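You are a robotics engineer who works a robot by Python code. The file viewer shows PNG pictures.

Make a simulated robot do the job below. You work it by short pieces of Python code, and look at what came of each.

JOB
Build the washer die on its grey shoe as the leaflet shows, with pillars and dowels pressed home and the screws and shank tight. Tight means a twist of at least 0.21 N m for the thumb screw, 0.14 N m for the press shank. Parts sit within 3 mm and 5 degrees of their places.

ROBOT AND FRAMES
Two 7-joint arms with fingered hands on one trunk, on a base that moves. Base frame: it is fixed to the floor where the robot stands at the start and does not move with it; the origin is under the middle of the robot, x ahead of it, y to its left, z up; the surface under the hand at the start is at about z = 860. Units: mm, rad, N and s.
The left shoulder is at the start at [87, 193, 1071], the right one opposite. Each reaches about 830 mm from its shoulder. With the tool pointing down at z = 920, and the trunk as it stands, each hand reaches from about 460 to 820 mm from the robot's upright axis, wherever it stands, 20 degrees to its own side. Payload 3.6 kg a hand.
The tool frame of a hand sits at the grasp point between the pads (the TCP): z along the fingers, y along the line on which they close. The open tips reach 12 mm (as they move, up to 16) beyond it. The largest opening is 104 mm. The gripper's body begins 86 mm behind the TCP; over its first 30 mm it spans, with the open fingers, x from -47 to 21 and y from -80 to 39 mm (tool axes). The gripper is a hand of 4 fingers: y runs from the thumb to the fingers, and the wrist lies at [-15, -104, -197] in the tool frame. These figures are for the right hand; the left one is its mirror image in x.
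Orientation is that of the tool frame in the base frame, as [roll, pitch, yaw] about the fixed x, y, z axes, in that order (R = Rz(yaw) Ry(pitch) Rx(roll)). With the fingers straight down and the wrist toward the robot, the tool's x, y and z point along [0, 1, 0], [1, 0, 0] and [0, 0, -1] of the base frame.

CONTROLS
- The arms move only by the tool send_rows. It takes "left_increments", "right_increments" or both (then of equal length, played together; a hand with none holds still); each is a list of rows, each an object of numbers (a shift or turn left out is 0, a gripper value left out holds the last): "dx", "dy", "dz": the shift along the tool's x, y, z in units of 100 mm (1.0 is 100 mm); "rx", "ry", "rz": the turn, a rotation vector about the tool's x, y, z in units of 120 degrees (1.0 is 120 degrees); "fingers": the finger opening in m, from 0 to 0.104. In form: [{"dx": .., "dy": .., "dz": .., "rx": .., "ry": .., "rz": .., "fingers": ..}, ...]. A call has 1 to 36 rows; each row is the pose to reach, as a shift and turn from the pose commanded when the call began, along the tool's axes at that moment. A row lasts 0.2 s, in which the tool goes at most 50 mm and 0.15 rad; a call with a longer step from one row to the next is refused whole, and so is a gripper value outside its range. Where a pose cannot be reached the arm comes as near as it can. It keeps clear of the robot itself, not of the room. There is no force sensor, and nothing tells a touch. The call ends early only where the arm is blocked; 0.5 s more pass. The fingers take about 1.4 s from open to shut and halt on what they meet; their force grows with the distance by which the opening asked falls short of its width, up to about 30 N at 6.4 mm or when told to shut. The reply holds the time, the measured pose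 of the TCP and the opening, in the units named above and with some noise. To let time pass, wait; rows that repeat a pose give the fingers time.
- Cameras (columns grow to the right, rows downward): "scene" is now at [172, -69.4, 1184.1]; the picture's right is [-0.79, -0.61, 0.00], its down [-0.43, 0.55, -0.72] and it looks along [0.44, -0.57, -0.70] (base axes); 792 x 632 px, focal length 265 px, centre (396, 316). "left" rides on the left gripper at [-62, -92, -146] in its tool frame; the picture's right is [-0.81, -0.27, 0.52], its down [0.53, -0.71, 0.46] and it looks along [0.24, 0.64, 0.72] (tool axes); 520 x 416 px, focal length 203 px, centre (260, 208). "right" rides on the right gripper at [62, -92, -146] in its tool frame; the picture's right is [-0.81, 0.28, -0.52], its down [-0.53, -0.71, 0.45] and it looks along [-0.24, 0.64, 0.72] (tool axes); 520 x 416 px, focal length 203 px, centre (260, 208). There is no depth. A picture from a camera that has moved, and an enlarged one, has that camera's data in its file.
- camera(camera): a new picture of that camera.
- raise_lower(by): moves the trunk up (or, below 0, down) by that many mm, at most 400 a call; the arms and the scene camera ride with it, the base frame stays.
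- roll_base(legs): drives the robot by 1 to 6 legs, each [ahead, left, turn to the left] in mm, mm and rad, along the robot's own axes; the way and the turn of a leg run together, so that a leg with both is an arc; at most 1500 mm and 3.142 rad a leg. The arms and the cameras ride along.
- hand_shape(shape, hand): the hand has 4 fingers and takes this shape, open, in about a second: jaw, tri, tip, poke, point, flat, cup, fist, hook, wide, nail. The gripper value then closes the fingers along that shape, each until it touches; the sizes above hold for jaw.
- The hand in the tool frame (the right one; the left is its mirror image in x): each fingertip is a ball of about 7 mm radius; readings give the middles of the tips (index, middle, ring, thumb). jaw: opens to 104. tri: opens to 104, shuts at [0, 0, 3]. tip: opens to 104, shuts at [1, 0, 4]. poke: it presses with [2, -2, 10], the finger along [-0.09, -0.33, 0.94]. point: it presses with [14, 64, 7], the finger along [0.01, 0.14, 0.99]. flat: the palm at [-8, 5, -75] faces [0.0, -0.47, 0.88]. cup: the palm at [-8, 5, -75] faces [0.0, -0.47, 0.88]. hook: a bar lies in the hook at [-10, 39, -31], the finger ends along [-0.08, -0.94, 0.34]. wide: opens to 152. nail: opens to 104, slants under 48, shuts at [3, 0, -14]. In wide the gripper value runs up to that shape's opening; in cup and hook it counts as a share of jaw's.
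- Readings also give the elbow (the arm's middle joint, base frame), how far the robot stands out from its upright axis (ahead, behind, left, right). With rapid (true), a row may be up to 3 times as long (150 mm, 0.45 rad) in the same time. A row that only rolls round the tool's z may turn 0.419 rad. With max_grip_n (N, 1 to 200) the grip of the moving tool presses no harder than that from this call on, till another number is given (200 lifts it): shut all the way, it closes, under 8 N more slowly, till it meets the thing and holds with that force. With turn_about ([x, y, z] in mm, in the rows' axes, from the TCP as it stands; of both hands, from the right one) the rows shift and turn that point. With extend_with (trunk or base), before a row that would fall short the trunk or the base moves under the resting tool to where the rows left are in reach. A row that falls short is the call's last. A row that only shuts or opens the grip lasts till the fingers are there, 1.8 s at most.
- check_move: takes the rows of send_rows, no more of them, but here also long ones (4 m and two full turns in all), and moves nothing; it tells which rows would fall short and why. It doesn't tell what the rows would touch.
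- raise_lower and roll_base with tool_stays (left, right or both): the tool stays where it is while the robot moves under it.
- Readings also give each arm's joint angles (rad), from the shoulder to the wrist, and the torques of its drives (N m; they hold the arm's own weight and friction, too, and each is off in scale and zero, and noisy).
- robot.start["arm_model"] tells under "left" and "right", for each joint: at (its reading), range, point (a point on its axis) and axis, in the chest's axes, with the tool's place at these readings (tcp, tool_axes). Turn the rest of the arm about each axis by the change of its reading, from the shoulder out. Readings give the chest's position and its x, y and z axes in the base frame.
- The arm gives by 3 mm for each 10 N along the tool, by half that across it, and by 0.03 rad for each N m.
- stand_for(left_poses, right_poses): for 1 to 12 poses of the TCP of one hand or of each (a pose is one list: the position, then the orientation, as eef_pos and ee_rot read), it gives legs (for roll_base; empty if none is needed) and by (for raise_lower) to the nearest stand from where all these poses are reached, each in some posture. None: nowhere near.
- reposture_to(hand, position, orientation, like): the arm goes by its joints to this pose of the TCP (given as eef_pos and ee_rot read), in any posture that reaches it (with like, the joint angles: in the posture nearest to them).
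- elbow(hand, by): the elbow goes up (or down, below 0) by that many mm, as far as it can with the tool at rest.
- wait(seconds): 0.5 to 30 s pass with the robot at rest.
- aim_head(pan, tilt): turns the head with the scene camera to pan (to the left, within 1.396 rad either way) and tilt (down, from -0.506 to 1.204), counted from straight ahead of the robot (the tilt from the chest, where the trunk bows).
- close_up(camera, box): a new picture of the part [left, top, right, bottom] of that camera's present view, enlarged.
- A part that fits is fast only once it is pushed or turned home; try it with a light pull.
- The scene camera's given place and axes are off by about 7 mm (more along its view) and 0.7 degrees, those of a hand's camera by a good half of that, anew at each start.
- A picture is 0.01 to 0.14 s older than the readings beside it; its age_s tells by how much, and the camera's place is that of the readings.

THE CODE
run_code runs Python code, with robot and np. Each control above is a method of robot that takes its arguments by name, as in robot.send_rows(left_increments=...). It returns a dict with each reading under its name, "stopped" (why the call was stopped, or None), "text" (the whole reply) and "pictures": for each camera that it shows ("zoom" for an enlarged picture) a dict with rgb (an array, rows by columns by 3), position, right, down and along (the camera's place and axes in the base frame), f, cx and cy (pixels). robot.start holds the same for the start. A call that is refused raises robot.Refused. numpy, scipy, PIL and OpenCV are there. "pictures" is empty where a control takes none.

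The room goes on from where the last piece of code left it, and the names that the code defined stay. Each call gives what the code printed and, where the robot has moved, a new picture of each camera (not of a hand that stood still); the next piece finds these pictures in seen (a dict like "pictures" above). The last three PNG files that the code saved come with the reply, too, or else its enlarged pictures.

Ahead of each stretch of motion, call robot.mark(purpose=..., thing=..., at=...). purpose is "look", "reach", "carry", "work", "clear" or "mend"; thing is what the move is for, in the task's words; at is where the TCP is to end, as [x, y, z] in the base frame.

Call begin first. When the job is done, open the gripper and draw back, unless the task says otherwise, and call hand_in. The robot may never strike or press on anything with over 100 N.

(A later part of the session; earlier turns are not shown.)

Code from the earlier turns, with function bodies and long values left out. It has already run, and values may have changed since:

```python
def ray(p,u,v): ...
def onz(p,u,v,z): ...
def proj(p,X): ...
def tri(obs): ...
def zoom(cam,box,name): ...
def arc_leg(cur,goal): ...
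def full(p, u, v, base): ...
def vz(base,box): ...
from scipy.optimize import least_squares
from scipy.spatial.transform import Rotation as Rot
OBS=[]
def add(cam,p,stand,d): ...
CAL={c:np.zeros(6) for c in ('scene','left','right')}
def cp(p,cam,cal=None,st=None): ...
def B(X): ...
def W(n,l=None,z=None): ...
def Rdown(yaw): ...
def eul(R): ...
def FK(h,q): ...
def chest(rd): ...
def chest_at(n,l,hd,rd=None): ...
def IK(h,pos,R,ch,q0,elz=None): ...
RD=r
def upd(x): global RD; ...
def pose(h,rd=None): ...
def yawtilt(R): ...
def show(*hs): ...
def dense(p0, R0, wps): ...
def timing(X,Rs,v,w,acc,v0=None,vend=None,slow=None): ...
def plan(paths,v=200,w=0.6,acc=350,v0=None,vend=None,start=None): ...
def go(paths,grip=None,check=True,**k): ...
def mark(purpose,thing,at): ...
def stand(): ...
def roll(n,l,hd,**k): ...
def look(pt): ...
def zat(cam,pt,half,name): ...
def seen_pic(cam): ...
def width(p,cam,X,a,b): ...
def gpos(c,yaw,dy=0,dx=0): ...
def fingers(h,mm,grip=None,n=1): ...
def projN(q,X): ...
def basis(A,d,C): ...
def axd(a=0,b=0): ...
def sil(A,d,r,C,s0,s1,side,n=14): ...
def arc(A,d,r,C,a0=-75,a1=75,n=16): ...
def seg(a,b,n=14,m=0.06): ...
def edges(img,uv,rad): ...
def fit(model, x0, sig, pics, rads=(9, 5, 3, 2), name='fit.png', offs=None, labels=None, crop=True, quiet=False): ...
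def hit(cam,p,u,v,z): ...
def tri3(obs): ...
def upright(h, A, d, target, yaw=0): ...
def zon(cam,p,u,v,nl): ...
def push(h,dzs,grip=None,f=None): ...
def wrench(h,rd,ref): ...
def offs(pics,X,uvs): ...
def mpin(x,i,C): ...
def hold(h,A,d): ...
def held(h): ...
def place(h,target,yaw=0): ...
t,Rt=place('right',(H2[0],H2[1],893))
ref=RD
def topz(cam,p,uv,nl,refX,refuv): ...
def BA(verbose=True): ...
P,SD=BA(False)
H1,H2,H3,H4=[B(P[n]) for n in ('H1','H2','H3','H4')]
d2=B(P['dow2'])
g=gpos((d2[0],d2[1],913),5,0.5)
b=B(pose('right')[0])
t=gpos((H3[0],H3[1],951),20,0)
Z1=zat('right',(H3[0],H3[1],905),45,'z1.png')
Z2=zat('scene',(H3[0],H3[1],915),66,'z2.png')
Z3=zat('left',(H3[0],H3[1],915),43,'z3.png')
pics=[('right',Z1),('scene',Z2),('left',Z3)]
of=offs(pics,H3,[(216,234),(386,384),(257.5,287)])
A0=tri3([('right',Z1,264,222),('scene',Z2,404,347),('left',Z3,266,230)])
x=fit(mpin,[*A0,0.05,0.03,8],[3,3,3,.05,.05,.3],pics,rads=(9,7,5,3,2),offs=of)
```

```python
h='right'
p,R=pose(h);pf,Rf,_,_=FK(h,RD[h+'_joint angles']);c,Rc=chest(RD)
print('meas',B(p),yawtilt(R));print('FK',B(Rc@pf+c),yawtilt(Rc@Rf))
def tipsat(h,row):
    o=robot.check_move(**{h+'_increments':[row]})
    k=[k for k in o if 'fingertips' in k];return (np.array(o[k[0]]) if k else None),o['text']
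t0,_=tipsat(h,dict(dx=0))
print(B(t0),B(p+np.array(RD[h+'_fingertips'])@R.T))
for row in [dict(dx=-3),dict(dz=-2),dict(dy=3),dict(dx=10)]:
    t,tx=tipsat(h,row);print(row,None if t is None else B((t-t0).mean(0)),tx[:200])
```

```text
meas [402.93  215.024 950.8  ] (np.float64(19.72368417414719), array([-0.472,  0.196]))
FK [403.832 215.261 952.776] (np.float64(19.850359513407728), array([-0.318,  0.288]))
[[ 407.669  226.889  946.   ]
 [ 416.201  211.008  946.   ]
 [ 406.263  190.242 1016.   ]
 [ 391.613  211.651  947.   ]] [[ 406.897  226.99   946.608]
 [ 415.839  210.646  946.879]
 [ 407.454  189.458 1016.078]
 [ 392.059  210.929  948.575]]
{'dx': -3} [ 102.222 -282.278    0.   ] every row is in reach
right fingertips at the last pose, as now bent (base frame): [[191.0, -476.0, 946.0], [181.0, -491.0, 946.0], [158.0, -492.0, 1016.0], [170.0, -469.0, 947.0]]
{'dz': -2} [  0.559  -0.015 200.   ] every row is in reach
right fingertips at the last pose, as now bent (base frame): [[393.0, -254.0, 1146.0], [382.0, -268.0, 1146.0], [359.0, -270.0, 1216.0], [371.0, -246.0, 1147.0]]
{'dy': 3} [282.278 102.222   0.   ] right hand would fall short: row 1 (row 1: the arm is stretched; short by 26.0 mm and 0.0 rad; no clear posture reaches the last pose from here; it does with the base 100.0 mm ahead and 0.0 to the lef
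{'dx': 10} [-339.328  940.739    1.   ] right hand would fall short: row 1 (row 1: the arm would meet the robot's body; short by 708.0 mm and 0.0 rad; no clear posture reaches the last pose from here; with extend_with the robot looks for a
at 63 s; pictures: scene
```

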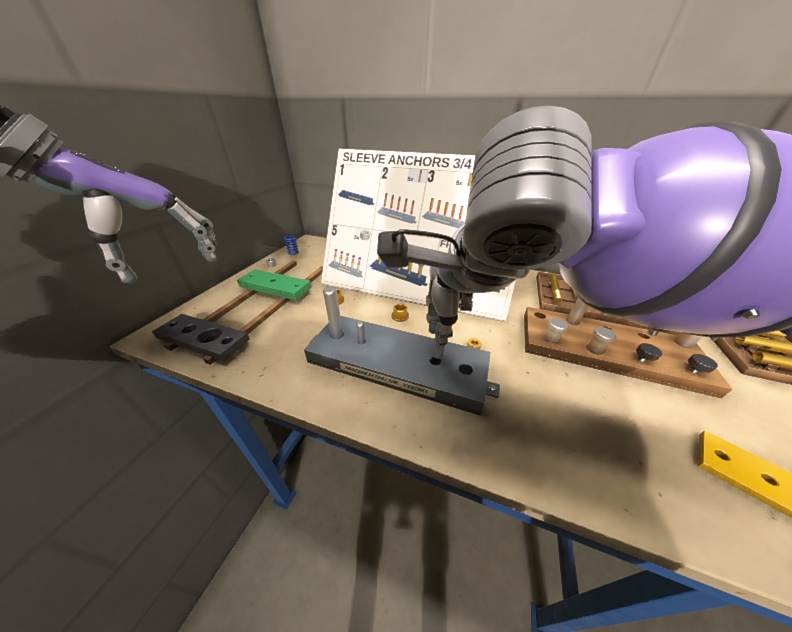

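```python
AIM={}
def meas(h,rd=None):
    rd=rd or RD
    return np.array(rd[h+'_eef_pos'],float),Rot.from_euler('xyz',rd[h+'_ee_rot']).as_matrix()
def sync(*hs):
    for h in hs or ('left','right'):
        T=lambda **k: tipsat(h,k)[0].mean(0)
        t0=T(dx=0);M=np.array([(T(**{k:20.})-t0)/2000 for k in ('dx','dy','dz')]).T
        U,_,Vt=np.linalg.svd(M);R=U@Vt
        p=(t0+T(rx=1.5)+T(ry=1.5)+T(rz=1.5))/4
        AIM[h]=(p,R);print('aim',h,np.round(B(p),1),np.round(yawtilt(R)[0],2),np.round(yawtilt(R)[1],2))
def pose(h,rd=None): return AIM[h]
def show(*hs):
    for h in hs or ('left','right'):
        p,R=meas(h);y,t=yawtilt(R);pa,Ra=AIM[h]
        print(h,'t',RD['t'],'pos',np.round(B(p),1),'yaw %.1f'%y,'lean',np.round(t,1),'| meas-aim',np.round(B(p-pa),1),np.round(np.degrees(B(Rot.from_matrix(R@Ra.T).as_rotvec())),1),'w',RD[h+'_gripper_width'],RD[h+'_shape'],'elbow',np.round(B(RD[h+'_elbow'])))
        print('   tips',RD[h+'_fingertips'],'q',RD[h+'_joint angles'],'tq',RD[h+'_joint torques'])
def send(**a):
    x=upd(robot.send_rows(**a))
    for h in ('left','right'):
        if h+'_increments' in a:
            row=a[h+'_increments'][-1];p,R=AIM[h];g=lambda k: row.get(k,0.)
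            AIM[h]=(p+R@np.array([g('dx'),g('dy'),g('dz')])*100,R@Rot.from_rotvec(np.array([g('rx'),g('ry'),g('rz')])*np.radians(120)).as_matrix())
    extra=[l for l in x['text'].split('\n') if not any(l.startswith(k) for k in ('t:','left_','right_','trunk tr','robot x','stands','chest','head'))]
    if extra: print('NOTE',extra)
    if x.get('stopped') or extra: sync(*[h for h in ('left','right') if h+'_increments' in a])
    return x
def go(paths,grip=None,check=True,**k):
    a=plan(paths,**k)
    n=len(next(iter(a.values())))
    assert n<=36,n
    if check:
        t=robot.check_move(**a)['text']
        if 'every row is in reach' not in t or 'short' in t: raise RuntimeError(t)
    if grip: a['max_grip_n']=grip
    x=send(**a);show(*paths.keys());return x
def push(h,dzs,grip=None,f=None):
    p,R=pose(h);m0=meas(h)[0];rows=[]
    for dz in dzs:
        d=R.T@(W(dz) if not np.isscalar(dz) else np.array([0,0,dz]))/100;row=dict(dx=float(d[0]),dy=float(d[1]),dz=float(d[2]))
        if f is not None: row['fingers']=f/1000
        rows.append(row)
    a={h+'_increments':rows}
    if grip: a['max_grip_n']=grip
    x=send(**a);print('asked',dzs[-1],'went',np.round(B(meas(h)[0]-m0),1));show(h);return x
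import time;t_=time.time();sync();print(time.time()-t_);show()
hold('right',x[:3],axd(-0.005,0.03))
t,Rt=place('right',(H3[0],H3[1],897))
mark('carry','thick dowel',t-[0,0,22]);ref=RD
go({'right':[(t,Rt,None,1),(t-[0,0,20],Rt)]},v=35,w=0.2)
print(held('right'),wrench('right',RD,ref))
Z3=zat('left',(H3[0],H3[1],910),43,'z3.png')
```

```text
Traceback (most recent call last):
  File "code42", line 46, in <module>
    import time;t_=time.time();sync();print(time.time()-t_);show()
                               ~~~~^^
  File "code42", line 8, in sync
    t0=T(dx=0);M=np.array([(T(**{k:20.})-t0)/2000 for k in ('dx','dy','dz')]).T
                            ~^^^^^^^^^^^
  File "code42", line 7, in <lambda>
    T=lambda **k: tipsat(h,k)[0].mean(0)
                  ~~~~~~^^^^^
  File "code41", line 5, in tipsat
    o=robot.check_move(**{h+'_increments':[row]})
Refused: 20.0 is not a number from -15 to 15
at 63 s; pictures: scene
```

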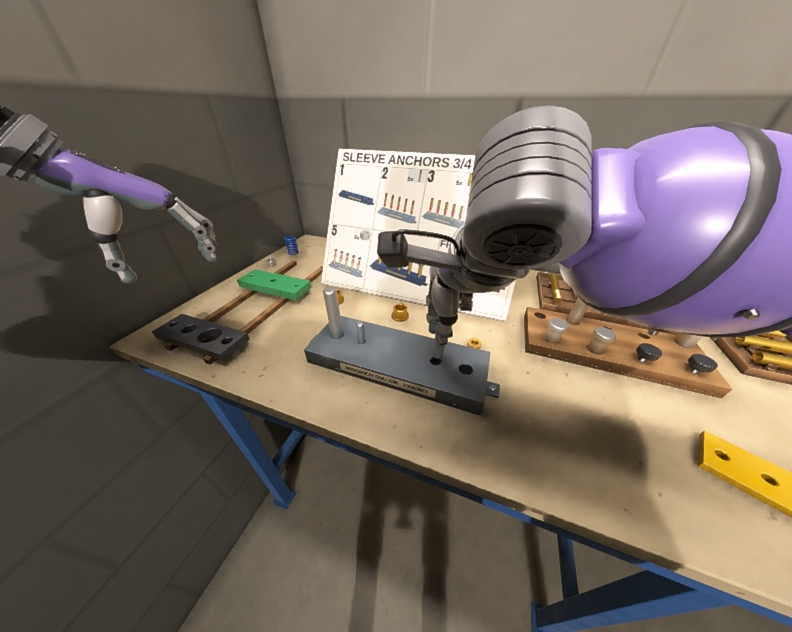

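```python
def sync(*hs):
    for h in hs or ('left','right'):
        T=lambda **k: tipsat(h,k)[0].mean(0)
        t0=T(dx=0);M=np.array([(T(**{k:14.})-t0)/1400 for k in ('dx','dy','dz')]).T
        U,_,Vt=np.linalg.svd(M);R=U@Vt
        p=(t0+T(rx=1.4999)+T(ry=1.4999)+T(rz=1.4999))/4
        AIM[h]=(p,R);print('aim',h,np.round(B(p),1),np.round(yawtilt(R)[0],2),np.round(yawtilt(R)[1],2))
t_=time.time();sync();print(time.time()-t_);show()
assert np.linalg.norm(AIM['right'][0]-meas('right')[0])<4
hold('right',x[:3],axd(-0.005,0.03))
t,Rt=place('right',(H3[0],H3[1],897))
mark('carry','thick dowel',t-[0,0,22]);ref=RD
go({'right':[(t,Rt,None,1),(t-[0,0,20],Rt)]},v=35,w=0.2)
print(held('right'),wrench('right',RD,ref))
Z3=zat('left',(H3[0],H3[1],910),43,'z3.png')
```

```text
aim left [ 330.9  590.2 1020. ] -25.07 [0.02 0.04]
aim right [402.8 215.7 950. ] 19.85 [-0.09  0.04]
4.363509893417358
left t 63.4 pos [ 331.2  589.2 1021.3] yaw -24.9 lean [ 0.1 -0.2] | meas-aim [ 0.3 -1.   1.3] [-0.3 -0.   0.2] w 80.3 jaw elbow [   8.  639. 1052.]
   tips [[-5.8, 46.8, 4.1], [10.6, 46.9, 3.6], [26.3, 48.0, -0.1], [0.2, -48.1, 2.6]] q [1.841, 1.211, -0.649, 1.628, 1.689, -1.573, -0.29] tq [10.02, 4.78, 5.65, 0.71, 0.23, 0.57, -0.06]
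right t 63.4 pos [402.9 215.  950.8] yaw 19.7 lean [-0.5  0.2] | meas-aim [ 0.1 -0.6  0.8] [ 0.2  0.4 -0.1] w 6.9 tri elbow [ 356. -114. 1086.]
   tips [[9.9, 7.8, 4.2], [-8.5, 10.7, 3.8], [-25.2, -4.8, -65.4], [-0.2, -11.6, 2.3]] q [2.189, 0.571, -1.319, 2.133, 1.084, -1.688, 1.384] tq [14.41, 0.63, 6.89, -0.97, -0.74, 0.25, -0.01]
in tool [-3.5 -0.3 44.5] [ 0.031  0.004 -1.   ]
NOTE ["right joints allow a turn about the tool's z of: [2.269, -4.014]"]
aim right [402.6 217.6 922. ] 19.84 [-0.38  1.74]
right t 64.8 pos [403.  218.4 923. ] yaw 19.8 lean [-0.3  1.7] | meas-aim [0.4 0.7 1. ] [-0.  -0.  -0.1] w 6.7 tri elbow [ 354. -119. 1072.]
   tips [[8.7, 9.1, 5.9], [-8.5, 10.7, 3.8], [-25.2, -4.8, -65.4], [-0.2, -11.6, 2.3]] q [2.131, 0.592, -1.367, 2.162, 1.002, -1.63, 1.417] tq [13.06, 0.07, 5.47, -0.78, -0.36, 0.02, -0.05]
(array([403.235, 215.641, 877.441]), array([0., 0., 1.])) (array([-1. ,  0.8, -3.5]), array([-0.25, -0.17, -0.18]))
at 65 s; pictures: scene, right, z3.png
```

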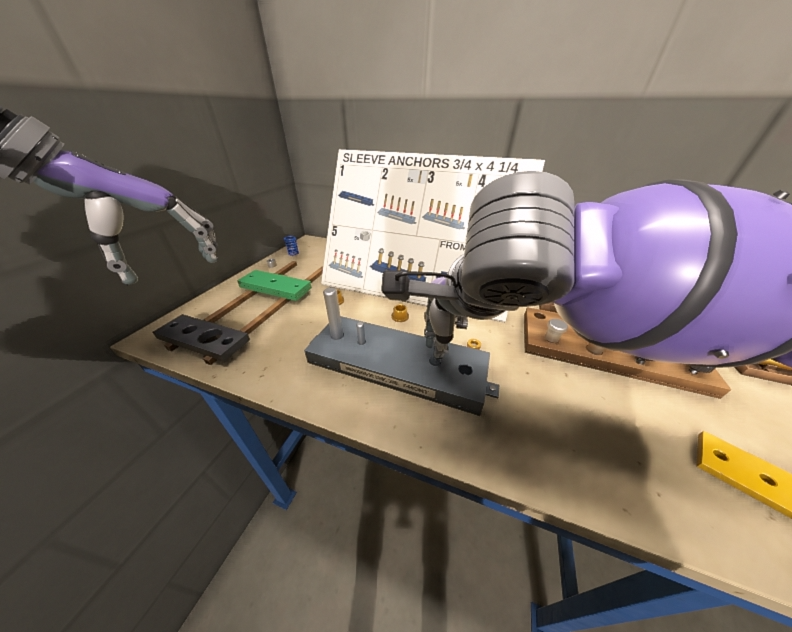

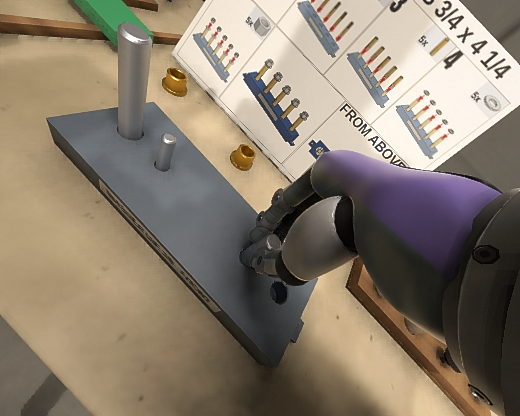

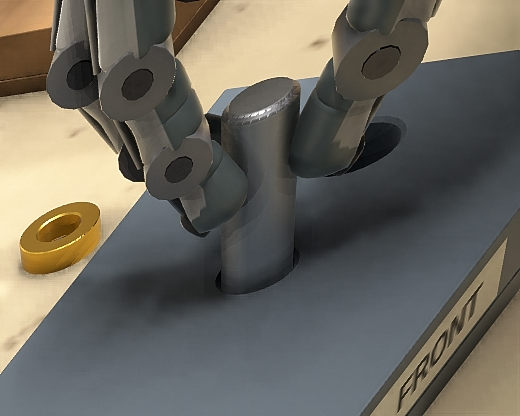

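```python
def send(**a):
    x=upd(robot.send_rows(**a))
    for h in ('left','right'):
        if h+'_increments' in a:
            row=a[h+'_increments'][-1];p,R=AIM[h];g=lambda k: row.get(k,0.)
            AIM[h]=(p+R@np.array([g('dx'),g('dy'),g('dz')])*100,R@Rot.from_rotvec(np.array([g('rx'),g('ry'),g('rz')])*np.radians(120)).as_matrix())
    extra=[l for l in x['text'].split('\n') if not any(l.startswith(k) for k in ('t:','left_','right_','trunk tr','robot x','stands','chest','head')) and 'joints allow' not in l]
    if extra: print('NOTE',extra)
    if x.get('stopped') or extra: sync(*[h for h in ('left','right') if h+'_increments' in a])
    return x
print(topz('left',Z3,(262,97),H3,H3,(257.5,269)))
mark('work','thick dowel',B(pose('right')[0])-[0,0,8])
push('right',[-4,-8,-12,-16,-19,-21],grip=18,f=0)
print(wrench('right',RD,ref))
Z1=zat('left',(H3[0],H3[1],910),43,'z1.png')
dz=B(meas('right')[0]-pose('right')[0])[2]
push('right',list(np.linspace(0,dz+5.5,6)[1:]),grip=11,f=0)
print(wrench('right',RD,ref))
Z3=zat('left',(H3[0],H3[1],910),43,'z3.png')
```

```text
(np.float64(937.2), array([0.2, 0.1]))
asked -21 went [ 0.9 -0.7 -8.8]
right t 66.3 pos [403.9 217.7 914.2] yaw 19.7 lean [0.3 2. ] | meas-aim [ 1.3  0.1 13.2] [ 0.2 -0.7 -0.2] w 8.4 tri elbow [ 357. -119. 1060.]
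   tips [[9.6, 7.7, 4.5], [-8.4, 10.3, 2.2], [-25.2, -4.8, -65.4], [0.0, -12.3, 1.7]] q [2.105, 0.593, -1.381, 2.171, 0.956, -1.621, 1.429] tq [4.39, -1.05, -1.39, 0.04, 1.85, 0.27, -0.05]
(array([ -3.3,   3.2, -24.1]), array([ 0.13, -0.41, -0.14]))
asked 18.700000000000045 went [-0.3 -0.1  1.7]
right t 67.6 pos [403.6 217.6 915.9] yaw 19.9 lean [-0.5  1.4] | meas-aim [ 1.  -0.  -3.8] [-0.3  0.1  0. ] w 6.8 tri elbow [ 356. -118. 1062.]
   tips [[10.0, 9.0, 3.3], [-9.8, 11.0, 3.5], [-25.2, -4.8, -65.4], [-0.6, -11.8, 1.9]] q [2.112, 0.59, -1.367, 2.166, 0.986, -1.635, 1.419] tq [18.71, 0.53, 9.96, -0.26, -1.47, 0.43, 0.11]
(array([-2.5, -1.2,  9.4]), array([ 0.08, -0.27, -0.1 ]))
at 68 s; pictures: scene, right, z1.png, z3.png
```

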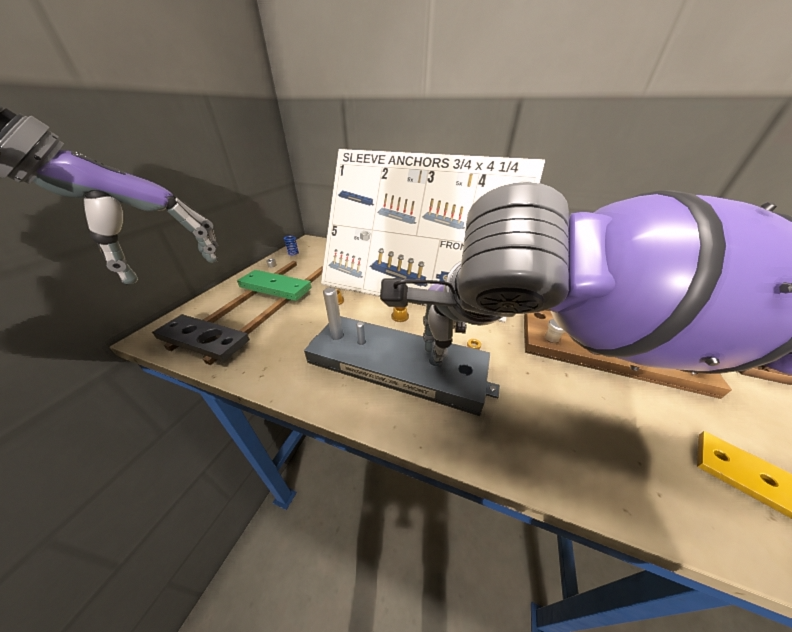

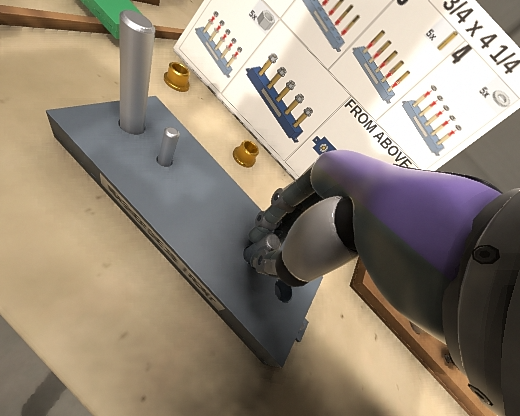

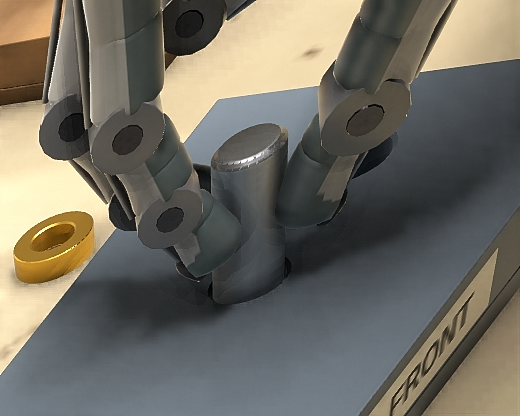

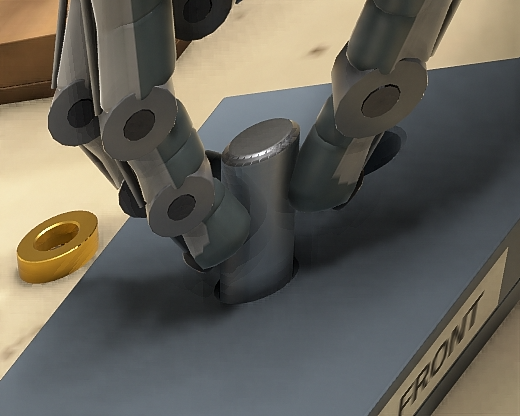

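```python
b=B(pose('right')[0])
mark('clear','thick dowel',(b[0],b[1],960))
fingers('right',30)
p2=B(P['pil2'])
g=gpos((p2[0],p2[1],945),10,0)
mark('reach','second pillar',g)
go({'right':[((b[0],b[1],965),20,34,20),((500,90,1020),15,40,60),((g[0],g[1],1020),10,40,25),((g[0],g[1],985),10,40,0),(g,10,36)]},v=200,vend=(45,90))
fingers('right',0,grip=12)
b=B(pose('right')[0])
t=gpos((H4[0],H4[1],982),20,0)
mark('carry','second pillar',t)
go({'right':[((b[0],b[1],1030),10,None,30),((480,70,1030),15,None,60),((t[0]+3,t[1]-5,1012),20,None,22),(t,20)]},v=180,v0=(25,70))
Z1=zat('right',(H4[0],H4[1],910),45,'z1.png')
Z2=zat('scene',(H4[0],H4[1],925),66,'z2.png')
Z3=zat('left',(H4[0],H4[1],925),50,'z3.png')
```

```text
right t 69.2 pos [402.2 217.8 920. ] yaw 19.8 lean [-0.2  1.6] | meas-aim [-0.4  0.2  0.3] [-0.2 -0.2 -0.1] w 29.2 tri elbow [ 355. -117. 1065.]
   tips [[8.3, 22.0, 3.3], [-8.7, 22.1, 4.1], [-25.7, -6.4, -56.2], [-0.2, -22.6, 2.9]] q [2.117, 0.588, -1.361, 2.164, 0.991, -1.637, 1.417] tq [14.2, 0.32, 6.51, -0.69, -0.61, 0.15, 0.01]
right t 72.4 pos [597.7  -1.4 945.7] yaw 9.9 lean [0.1 0.2] | meas-aim [ 1.3 -0.   0.7] [ 0.2 -0.1 -0.1] w 36.2 tri elbow [ 302. -234. 1066.]
   tips [[8.6, 24.5, 4.3], [-8.4, 24.7, 4.3], [-24.7, -7.7, -55.2], [0.4, -26.3, 3.2]] q [2.093, 1.0, -1.244, 1.651, 1.127, -1.344, 0.719] tq [14.84, 1.02, 6.95, 0.2, -0.42, 0.51, 0.07]
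right t 73.9 pos [597.8  -1.3 946.1] yaw 9.9 lean [0.1 0.2] | meas-aim [1.3 0.  1.1] [ 0.2 -0.1 -0.1] w 12.6 tri elbow [ 300. -233. 1065.]
   tips [[9.1, 13.4, 4.1], [-8.6, 10.8, 4.1], [-24.6, -6.7, -58.4], [0.2, -15.3, 3.3]] q [2.094, 0.998, -1.243, 1.651, 1.129, -1.346, 0.719] tq [14.64, 1.0, 6.98, 0.28, -0.42, 0.51, 0.05]
right t 77.0 pos [404.  169.8 982.6] yaw 19.9 lean [-0.1 -0.1] | meas-aim [0.9 0.1 0.6] [-0.1  0.1 -0.1] w 11.3 tri elbow [ 341. -155. 1099.]
   tips [[9.1, 13.4, 4.1], [-7.9, 10.6, 4.3], [-24.7, -5.4, -65.1], [0.2, -15.3, 3.3]] q [2.257, 0.71, -1.267, 2.199, 1.199, -1.693, 1.318] tq [14.53, -0.27, 7.08, -1.81, -0.8, 0.24, 0.03]
at 77 s; pictures: scene, right, z1.png, z2.png, z3.png
```

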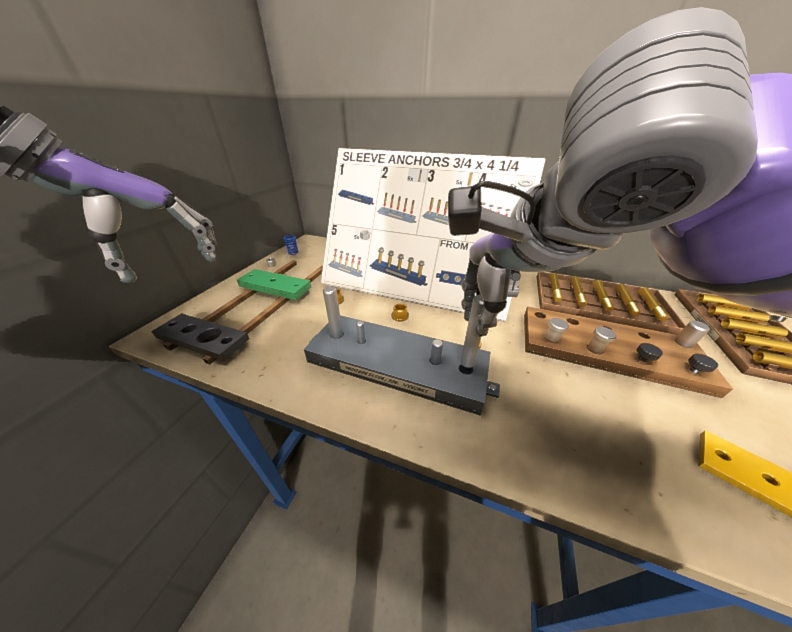

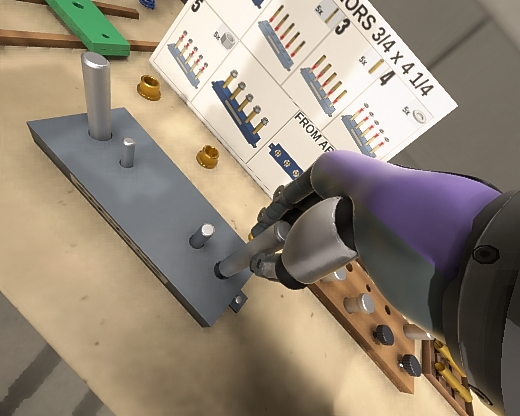

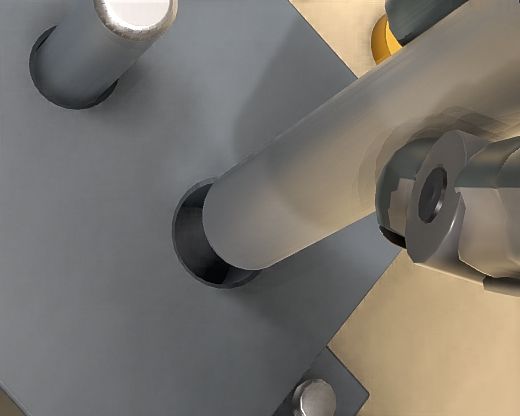

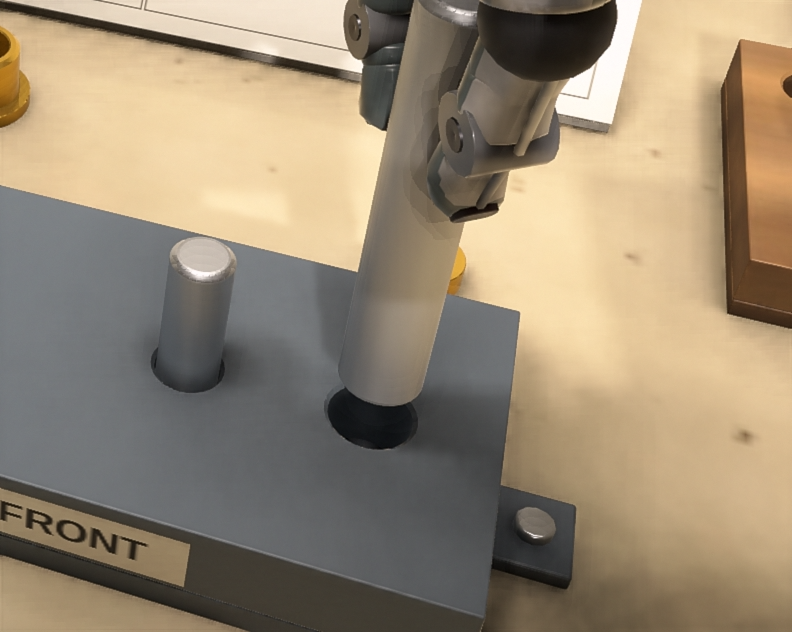

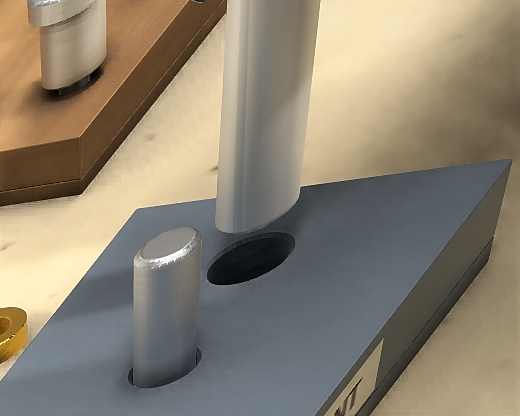

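```python
pics=[('right',Z1),('scene',Z2),('left',Z3)]
of=offs(pics,H4,[(222.5,232.5),(371,415),(251,258)])
add('right',Z1,2,dict(H4=(222.5,232.5)));add('scene',Z2,2,dict(H4=(371,415),D2top=(203,254),sBR=(520,312),sFR=(482,616),H3=(188,364)));add('left',Z3,2,dict(H4=(251,258),D2top=(168,243),sBR=(137,208),sFR=(512,159)))
A0=tri3([('right',Z1,250,217),('scene',Z2,381,374),('left',Z3,258,210)])
tri3([('scene',Z2,203,254),('left',Z3,168,243)])
S1s=[(35,35),(45,45),(38,38)]
x=fit(mpin,[*A0,0.0,0.0,10],[3,3,3,.05,.05,.3],pics,rads=(9,7,5,3,2),offs=of)
```

```text
offs [[-1.4, 0.4], [0.9, 1.0], [-0.6, 2.4]]
tri [402.7 169.6 905. ] [[0.5, 0.3], [-1.1, 1.6], [-0.9, -1.0]]
tri [404.1 215.8 928.4] [[-0.2, 0.4], [-0.2, -0.3]]
fit [402.566 169.628 905.855   0.005   0.012  10.051] sd [0.092 0.065 0.116 0.004 0.003 0.034] med px 0.29
at 77 s; pictures: fit.png
```

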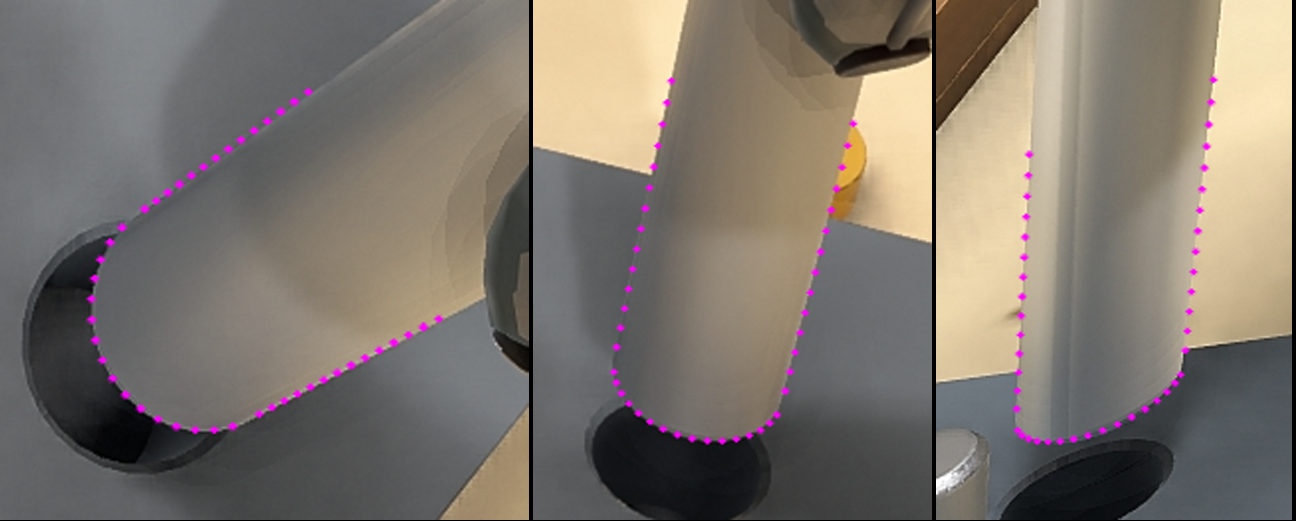

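```python
hold('right',x[:3],axd(x[3],x[4]))
t,Rt=place('right',(H4[0],H4[1],897))
mark('carry','second pillar',t-[0,0,22]);ref=RD
go({'right':[(t,Rt,None,2),(t-[0,0,21],Rt)]},v=45,w=0.2)
F=wrench('right',RD,ref);print(held('right'),F)
assert B(meas('right')[0]-pose('right')[0])[2]<5
mark('work','second pillar',B(pose('right')[0])-[0,0,7])
push('right',[-4,-8,-12,-16,-19,-21],grip=19,f=0)
print(wrench('right',RD,ref))
Z1=zat('left',(H4[0],H4[1],935),55,'z1.png')
dz=B(meas('right')[0]-pose('right')[0])[2]
push('right',list(np.linspace(0,dz+6,6)[1:]),grip=13,f=0)
print(wrench('right',RD,ref))
Z3=zat('left',(H4[0],H4[1],935),55,'z3.png')
```

```text
in tool [ 0.1 -0.5 76.1] [ 0.01   0.009 -1.   ]
right t 78.2 pos [403.5 168.8 951.2] yaw 20.0 lean [0.3 0.5] | meas-aim [ 0.3  0.1 -0.9] [-0.2  0.   0. ] w 11.3 tri elbow [ 343. -165. 1084.]
   tips [[9.1, 13.4, 4.1], [-7.9, 10.6, 4.3], [-24.7, -5.4, -65.1], [0.2, -15.3, 3.3]] q [2.185, 0.737, -1.302, 2.25, 1.11, -1.655, 1.346] tq [14.38, 0.44, 6.89, -1.0, -0.68, 0.25, 0.08]
(array([403.061, 169.665, 876.   ]), array([0., 0., 1.])) (array([-2.3, -2.4, -1.1]), array([ 0.53, -0.42,  0.09]))
asked -21 went [-0.3 -0.3 -6.7]
right t 79.9 pos [403.2 168.5 944.5] yaw 19.7 lean [1. 1.] | meas-aim [ 0.  -0.2 13.4] [ 0.2 -0.7 -0.3] w 11.2 tri elbow [ 342. -165. 1075.]
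   tips [[9.8, 13.7, 4.5], [-9.9, 9.7, 3.3], [-24.8, -3.7, -65.8], [0.1, -13.5, 2.0]] q [2.161, 0.744, -1.309, 2.258, 1.068, -1.642, 1.354] tq [4.01, -0.4, -1.56, -0.11, 1.59, -0.08, -0.12]
(array([ -2.4,  -0.1, -26.9]), array([ 0.68, -0.75,  0.16]))
asked 19.35882453351121 went [ 0.4 -1.   2. ]
right t 81.3 pos [403.6 167.5 946.5] yaw 19.8 lean [0.1 0.3] | meas-aim [ 0.4 -1.2 -4. ] [-0.4  0.2 -0.2] w 10.4 tri elbow [ 344. -161. 1084.]
   tips [[10.0, 13.6, 5.0], [-10.4, 8.7, 3.4], [-24.8, -3.7, -65.8], [-0.3, -13.7, 1.8]] q [2.18, 0.74, -1.316, 2.251, 1.1, -1.648, 1.351] tq [17.47, -1.12, 9.62, -0.69, -1.01, 0.69, 0.1]
(array([-4.4,  0. ,  7.6]), array([ 0.04, -0.3 , -0.04]))
at 81 s; pictures: scene, right, z1.png, z3.png
```

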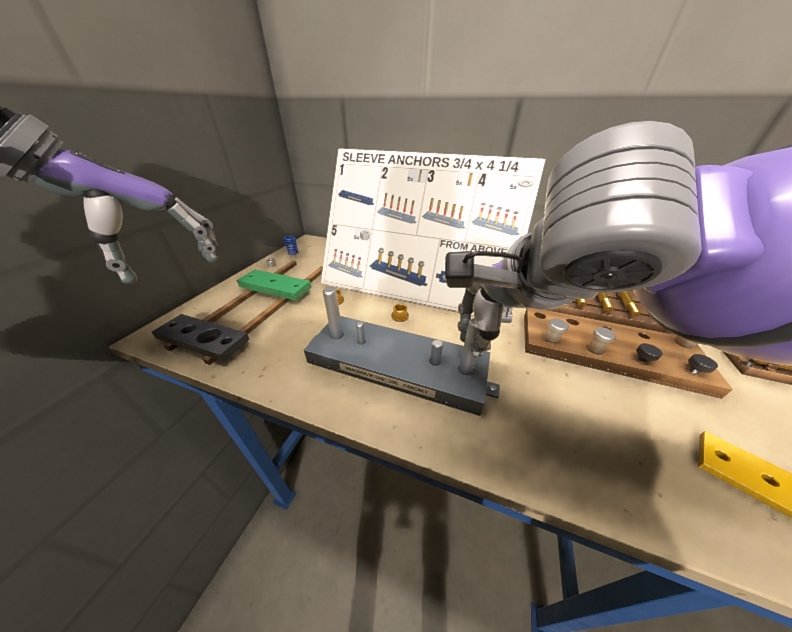

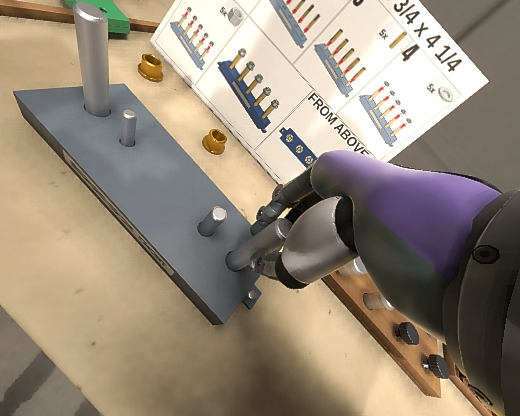

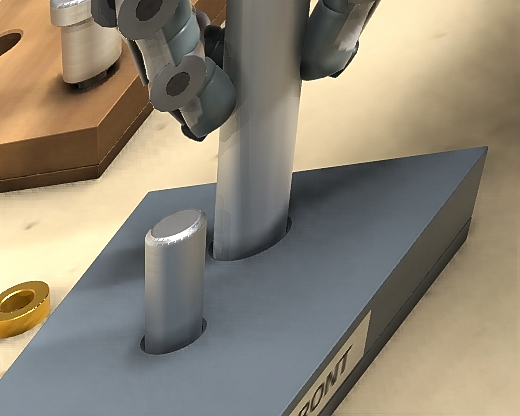

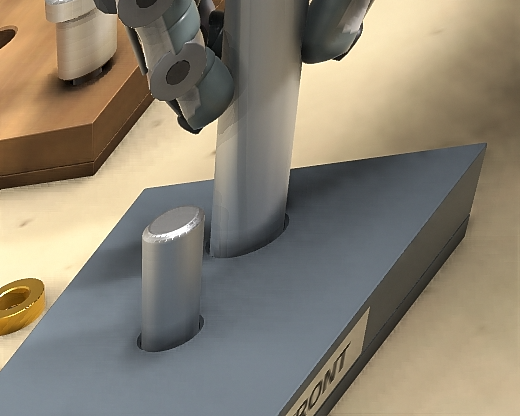

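```python
def plateR(x): return Rot.from_rotvec([-x[5],x[4],0]).as_matrix()@Rot.from_euler('z',x[3]).as_matrix()
def plate_curves(x,dims,holes,C,use_holes=True,bottom=True):
    # x: n,l,ztop,yaw,lean_n,lean_l ; local x across, local y along (to the left)
    L,Wd,T=dims;R=plateR(x);o=np.array(x[:3]);f=lambda a,b,c: o+R@np.array([a,b,c])
    cs=[(-Wd/2,-L/2),(-Wd/2,L/2),(Wd/2,L/2),(Wd/2,-L/2)];out=[]
    for k in range(4):
        a,b=cs[k],cs[(k+1)%4];n_=18 if k%2==0 else 10
        out.append(seg(f(*a,0),f(*b,0),n_))
    for k in bottom if isinstance(bottom,(list,tuple)) else []:
        a,b=cs[k],cs[(k+1)%4];out.append(seg(f(*a,-T),f(*b,-T),18 if k%2==0 else 10))
    if use_holes:
        t=np.linspace(0,2*np.pi,18,endpoint=False)
        for y,r_ in holes: out.append(o+np.c_[r_*np.cos(t),y+r_*np.sin(t),0*t]@R.T)
    return out
Z1=zat('left',(329,613,885),85,'z1.png')
Z2=zat('scene',(329,613,885),66,'z2.png')
```

```text
at 81 s; pictures: z1.png, z2.png
```

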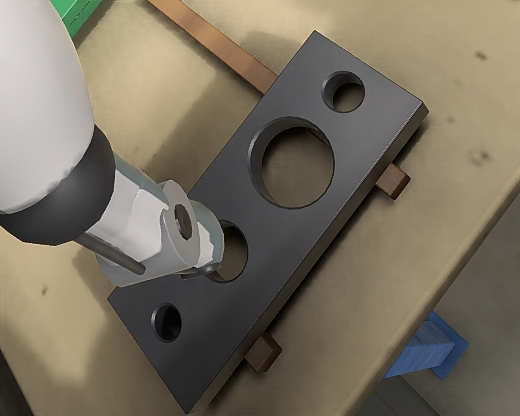

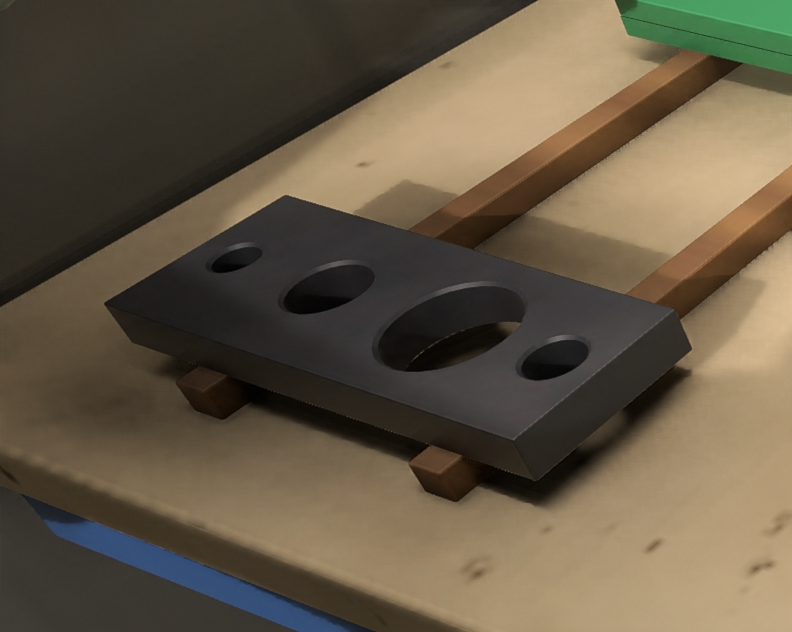

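```python
add('scene',Z2,2,dict(kFL=(104,303),kBL=(286,195),kBR=(676,309),kFR=(513,440),kFRb=(536,480),k1=(234,257),k2=(326.5,287),k3=(450,326),k4=(553.5,357)))
add('left',Z1,2,dict(kBR=(315,30),kFR=(422,102),kFRb=(428,112),kBL=(107,298),k4=(343.5,91.5),k3=(292,163),k1=(166,322)))
P,SD=BA(False)
for n in ['kFL','kBL','kBR','kFR','kFRb','k1','k2','k3','k4','H1','H2','H3','H4','D1top','D2top','P1top']: print(n,np.round(B(P[n]),1))
def mk(x,i,C): return plate_curves([*x[:4],0,0],x[4:7],[(62,x[7]),(24,x[8]),(-24,x[9]),(-62,x[10])],C,bottom=[0,3] if i==1 else [0])
xk=fit(mk,[329,613.3,888.5,0,156,55,15,7.5,13,19,9.5],[2,2,1,.02,1,1,2,1,1,1,1],[('left',Z1),('scene',Z2)],rads=(6,4,3,2))
```

```text
scene [ 3.9  5.7  0.2 -5.  10.9 -1.5] sd [0.7 1.  0.9 1.7 1.2 0.9]
left [ 0.4 -1.3  4.2 -1.3 -8.9 -0. ] sd [1.1 0.9 1.1 2.  2.3 1.4]
right [-3.9  0.1  2.8 -5.   3.6 -3.4] sd [1.  1.1 1.2 2.1 2.5 1.7]
rms 0.5957661898653979 [('left', 'bush2', [-3.0, -0.9]), ('scene', 'kBR', [-3.0, -0.7])]
kFL [301.9 691.4 887.9]
kBL [357.2 690.7 888.5]
kBR [356.2 535.1 889.3]
kFR [301.5 535.6 888.1]
kFRb [301.6 535.8 872.6]
k1 [329.4 675.7 888.4]
k2 [328.8 636.7 888.7]
k3 [328.5 589.1 888.4]
k4 [329.  550.9 888.7]
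H1 [403.6 385.7 890.7]
H2 [403.5 339.7 891. ]
H3 [403.3 215.8 891. ]
H4 [403.  169.6 890.8]
D1top [404.5 339.7 929. ]
D2top [403.7 215.9 928.9]
P1top [403.7 385.6 980.5]
fit [329.313 613.558 888.112  -0.001 156.331  55.694  15.601   6.39   11.451  19.202   9.176] sd [0.063 0.081 0.088 0.001 0.172 0.106 0.131 0.101 0.121 0.1   0.101] med px 0.34
at 81 s; pictures: fit.png
```

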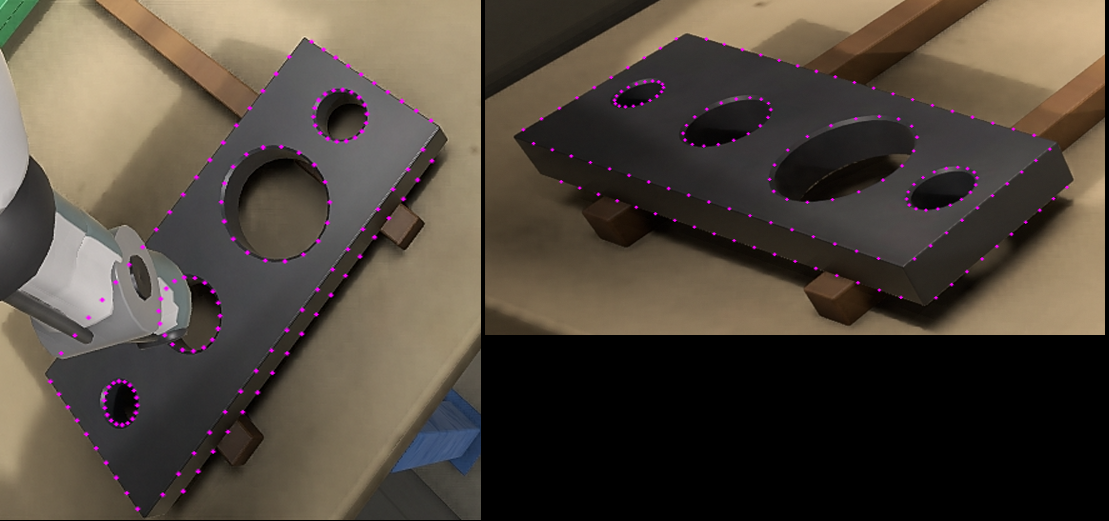

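```python
H1,H2,H3,H4=[B(P[n]) for n in ('H1','H2','H3','H4')]
b=B(pose('right')[0])
mark('clear','second pillar',(b[0],b[1],1010))
fingers('right',36)
g=np.array([329.2,616.3,886.5])
mark('reach','black die plate',g)
upd(robot.hand_shape(shape='tri',hand='left'))
go({'right':[((b[0],b[1],1012),20,36,18),((430,20,1015),55,36)],'left':[((g[0],g[1],935),0,76,25),(g,0,72)]},v=150,vend=(30,80))
Z1=zat('left',(329,600,885),100,'z1.png')
Z2=zat('scene',(329,613,895),66,'z2.png')
```

```text
right t 82.7 pos [402.5 170.  950.6] yaw 20.0 lean [0.2 0.6] | meas-aim [-0.7  1.3  0.1] [-0.1  0.1  0. ] w 37.4 tri elbow [ 340. -162. 1083.]
   tips [[8.6, 25.2, 4.0], [-9.1, 24.8, 3.1], [-25.2, -6.5, -55.7], [-0.2, -26.1, 3.5]] q [2.183, 0.737, -1.309, 2.248, 1.107, -1.648, 1.347] tq [13.27, 0.44, 6.15, -1.44, -0.62, 0.16, 0.01]
right t 86.2 pos [ 431.    19.2 1015.1] yaw 55.0 lean [-0.1  0.3] | meas-aim [ 1.  -0.8  0.1] [ 0.3  0.1 -0. ] w 37.6 tri elbow [ 242. -294. 1082.]
   tips [[8.6, 25.2, 4.0], [-9.1, 24.8, 3.1], [-25.2, -6.5, -55.7], [-0.2, -26.1, 3.5]] q [2.11, 1.253, -1.014, 2.056, 1.716, -1.375, 0.138] tq [10.76, 0.1, 5.79, -1.51, -0.11, 0.52, 0.07]
left t 86.2 pos [328.3 615.8 886.8] yaw 0.0 lean [-0.3 -0.2] | meas-aim [-0.9 -0.5  0.3] [-0.2  0.3  0. ] w 71.9 tri elbow [ -62.  640. 1045.]
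   tips [[-9.6, 43.0, 4.0], [8.7, 43.3, 4.0], [25.8, -7.0, -55.1], [0.5, -43.6, 3.3]] q [1.463, 1.422, -0.752, 1.857, 1.422, -1.075, 0.152] tq [9.1, 8.24, 6.94, 0.26, -0.1, 0.48, -0.05]
at 86 s; pictures: scene, right, left, z1.png, z2.png
```

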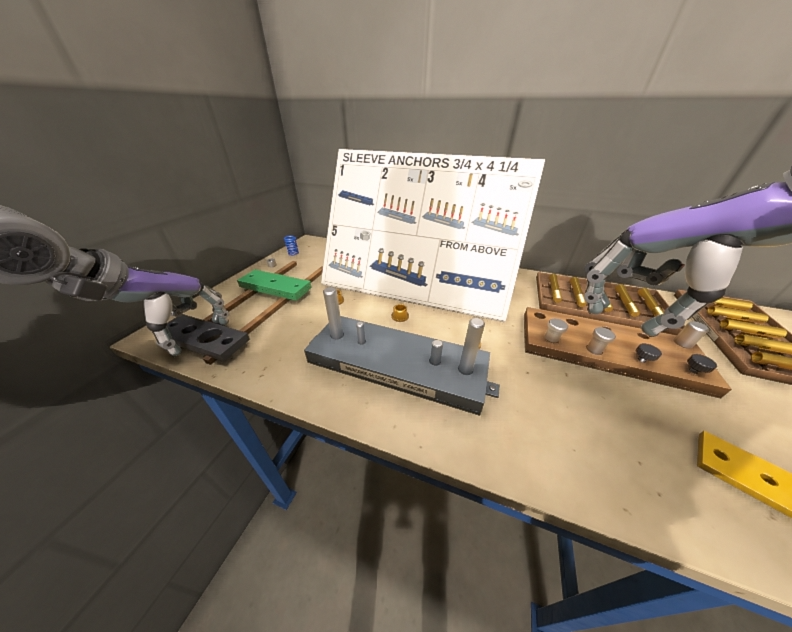

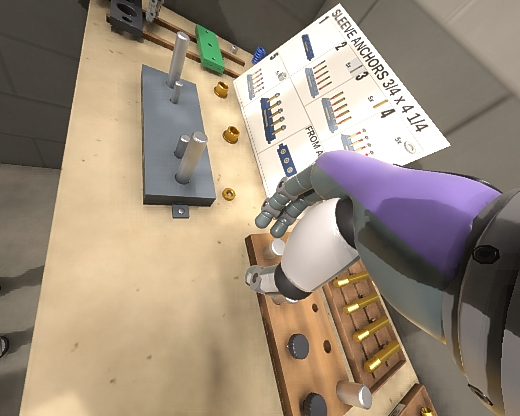

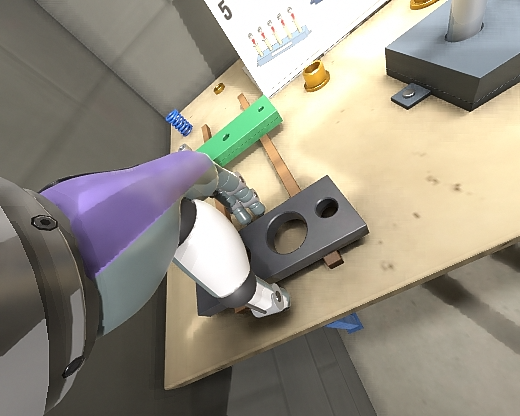

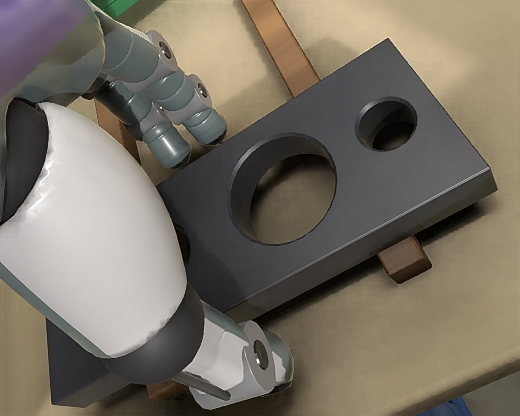

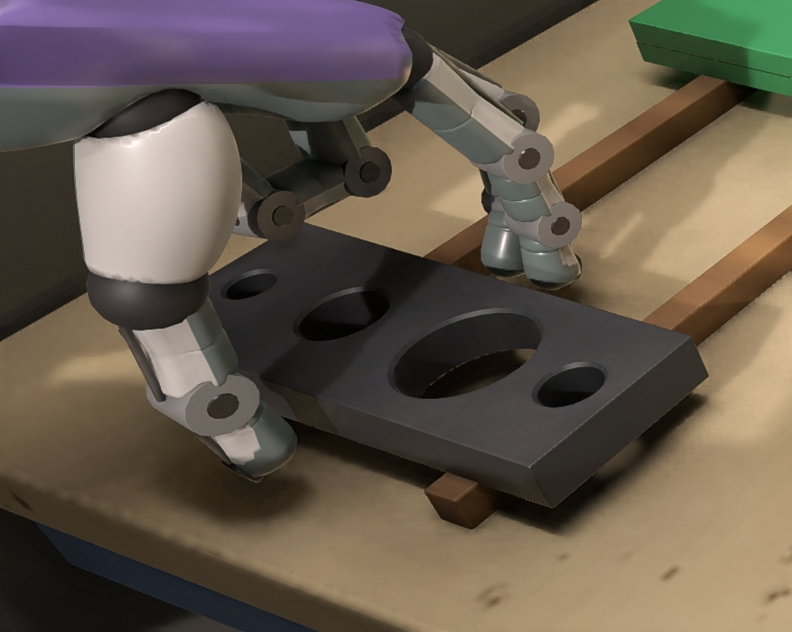

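```python
ZC=zoom('left',[155,70,245,142],'z0.png')
ZC2=zoom('right',[200,30,290,102],'z00.png')
ref=RD
fingers('left',0,grip=26)
b=B(pose('left')[0])
t=np.array([403.4,277.7+2.8,953])
mark('carry','black die plate',t)
go({'left':[((b[0],b[1]-10,1012),0,None,70),((t[0],t[1],1015),0,None,28),(t,0)]},v=170,v0=(15,60))
Z1=zat('left',(403,240,930),75,'z1.png')
Z2=zat('scene',(403,278,930),80,'z2.png')
Z3=zat('right',(403,278,930),70,'z3.png')
```

```text
left t 87.9 pos [328.5 615.8 886.8] yaw 0.0 lean [-0.3 -0.2] | meas-aim [-0.7 -0.5  0.3] [-0.2  0.3  0. ] w 46.8 tri elbow [ -62.  640. 1045.]
   tips [[-8.9, 32.1, 3.8], [8.9, 33.2, 4.9], [24.5, -7.3, -60.4], [-1.7, -32.5, 3.5]] q [1.463, 1.422, -0.752, 1.857, 1.422, -1.075, 0.152] tq [8.49, 8.88, 7.0, 0.53, -0.02, 0.49, -0.07]
left t 92.6 pos [403.8 281.5 954.3] yaw -0.0 lean [-0.1 -0.1] | meas-aim [0.4 1.  1.3] [-0.1  0.1 -0. ] w 44.1 tri elbow [ 187.  536. 1035.]
   tips [[-8.6, 32.2, 5.0], [8.3, 31.8, 4.1], [25.5, -3.9, -64.3], [0.1, -32.3, 2.6]] q [1.979, 0.55, -1.086, 2.075, 1.005, -1.712, 1.065] tq [17.46, 0.42, 8.95, 0.62, -1.29, 0.74, 0.01]
at 93 s; pictures: scene, left, z1.png, z2.png, z3.png
```

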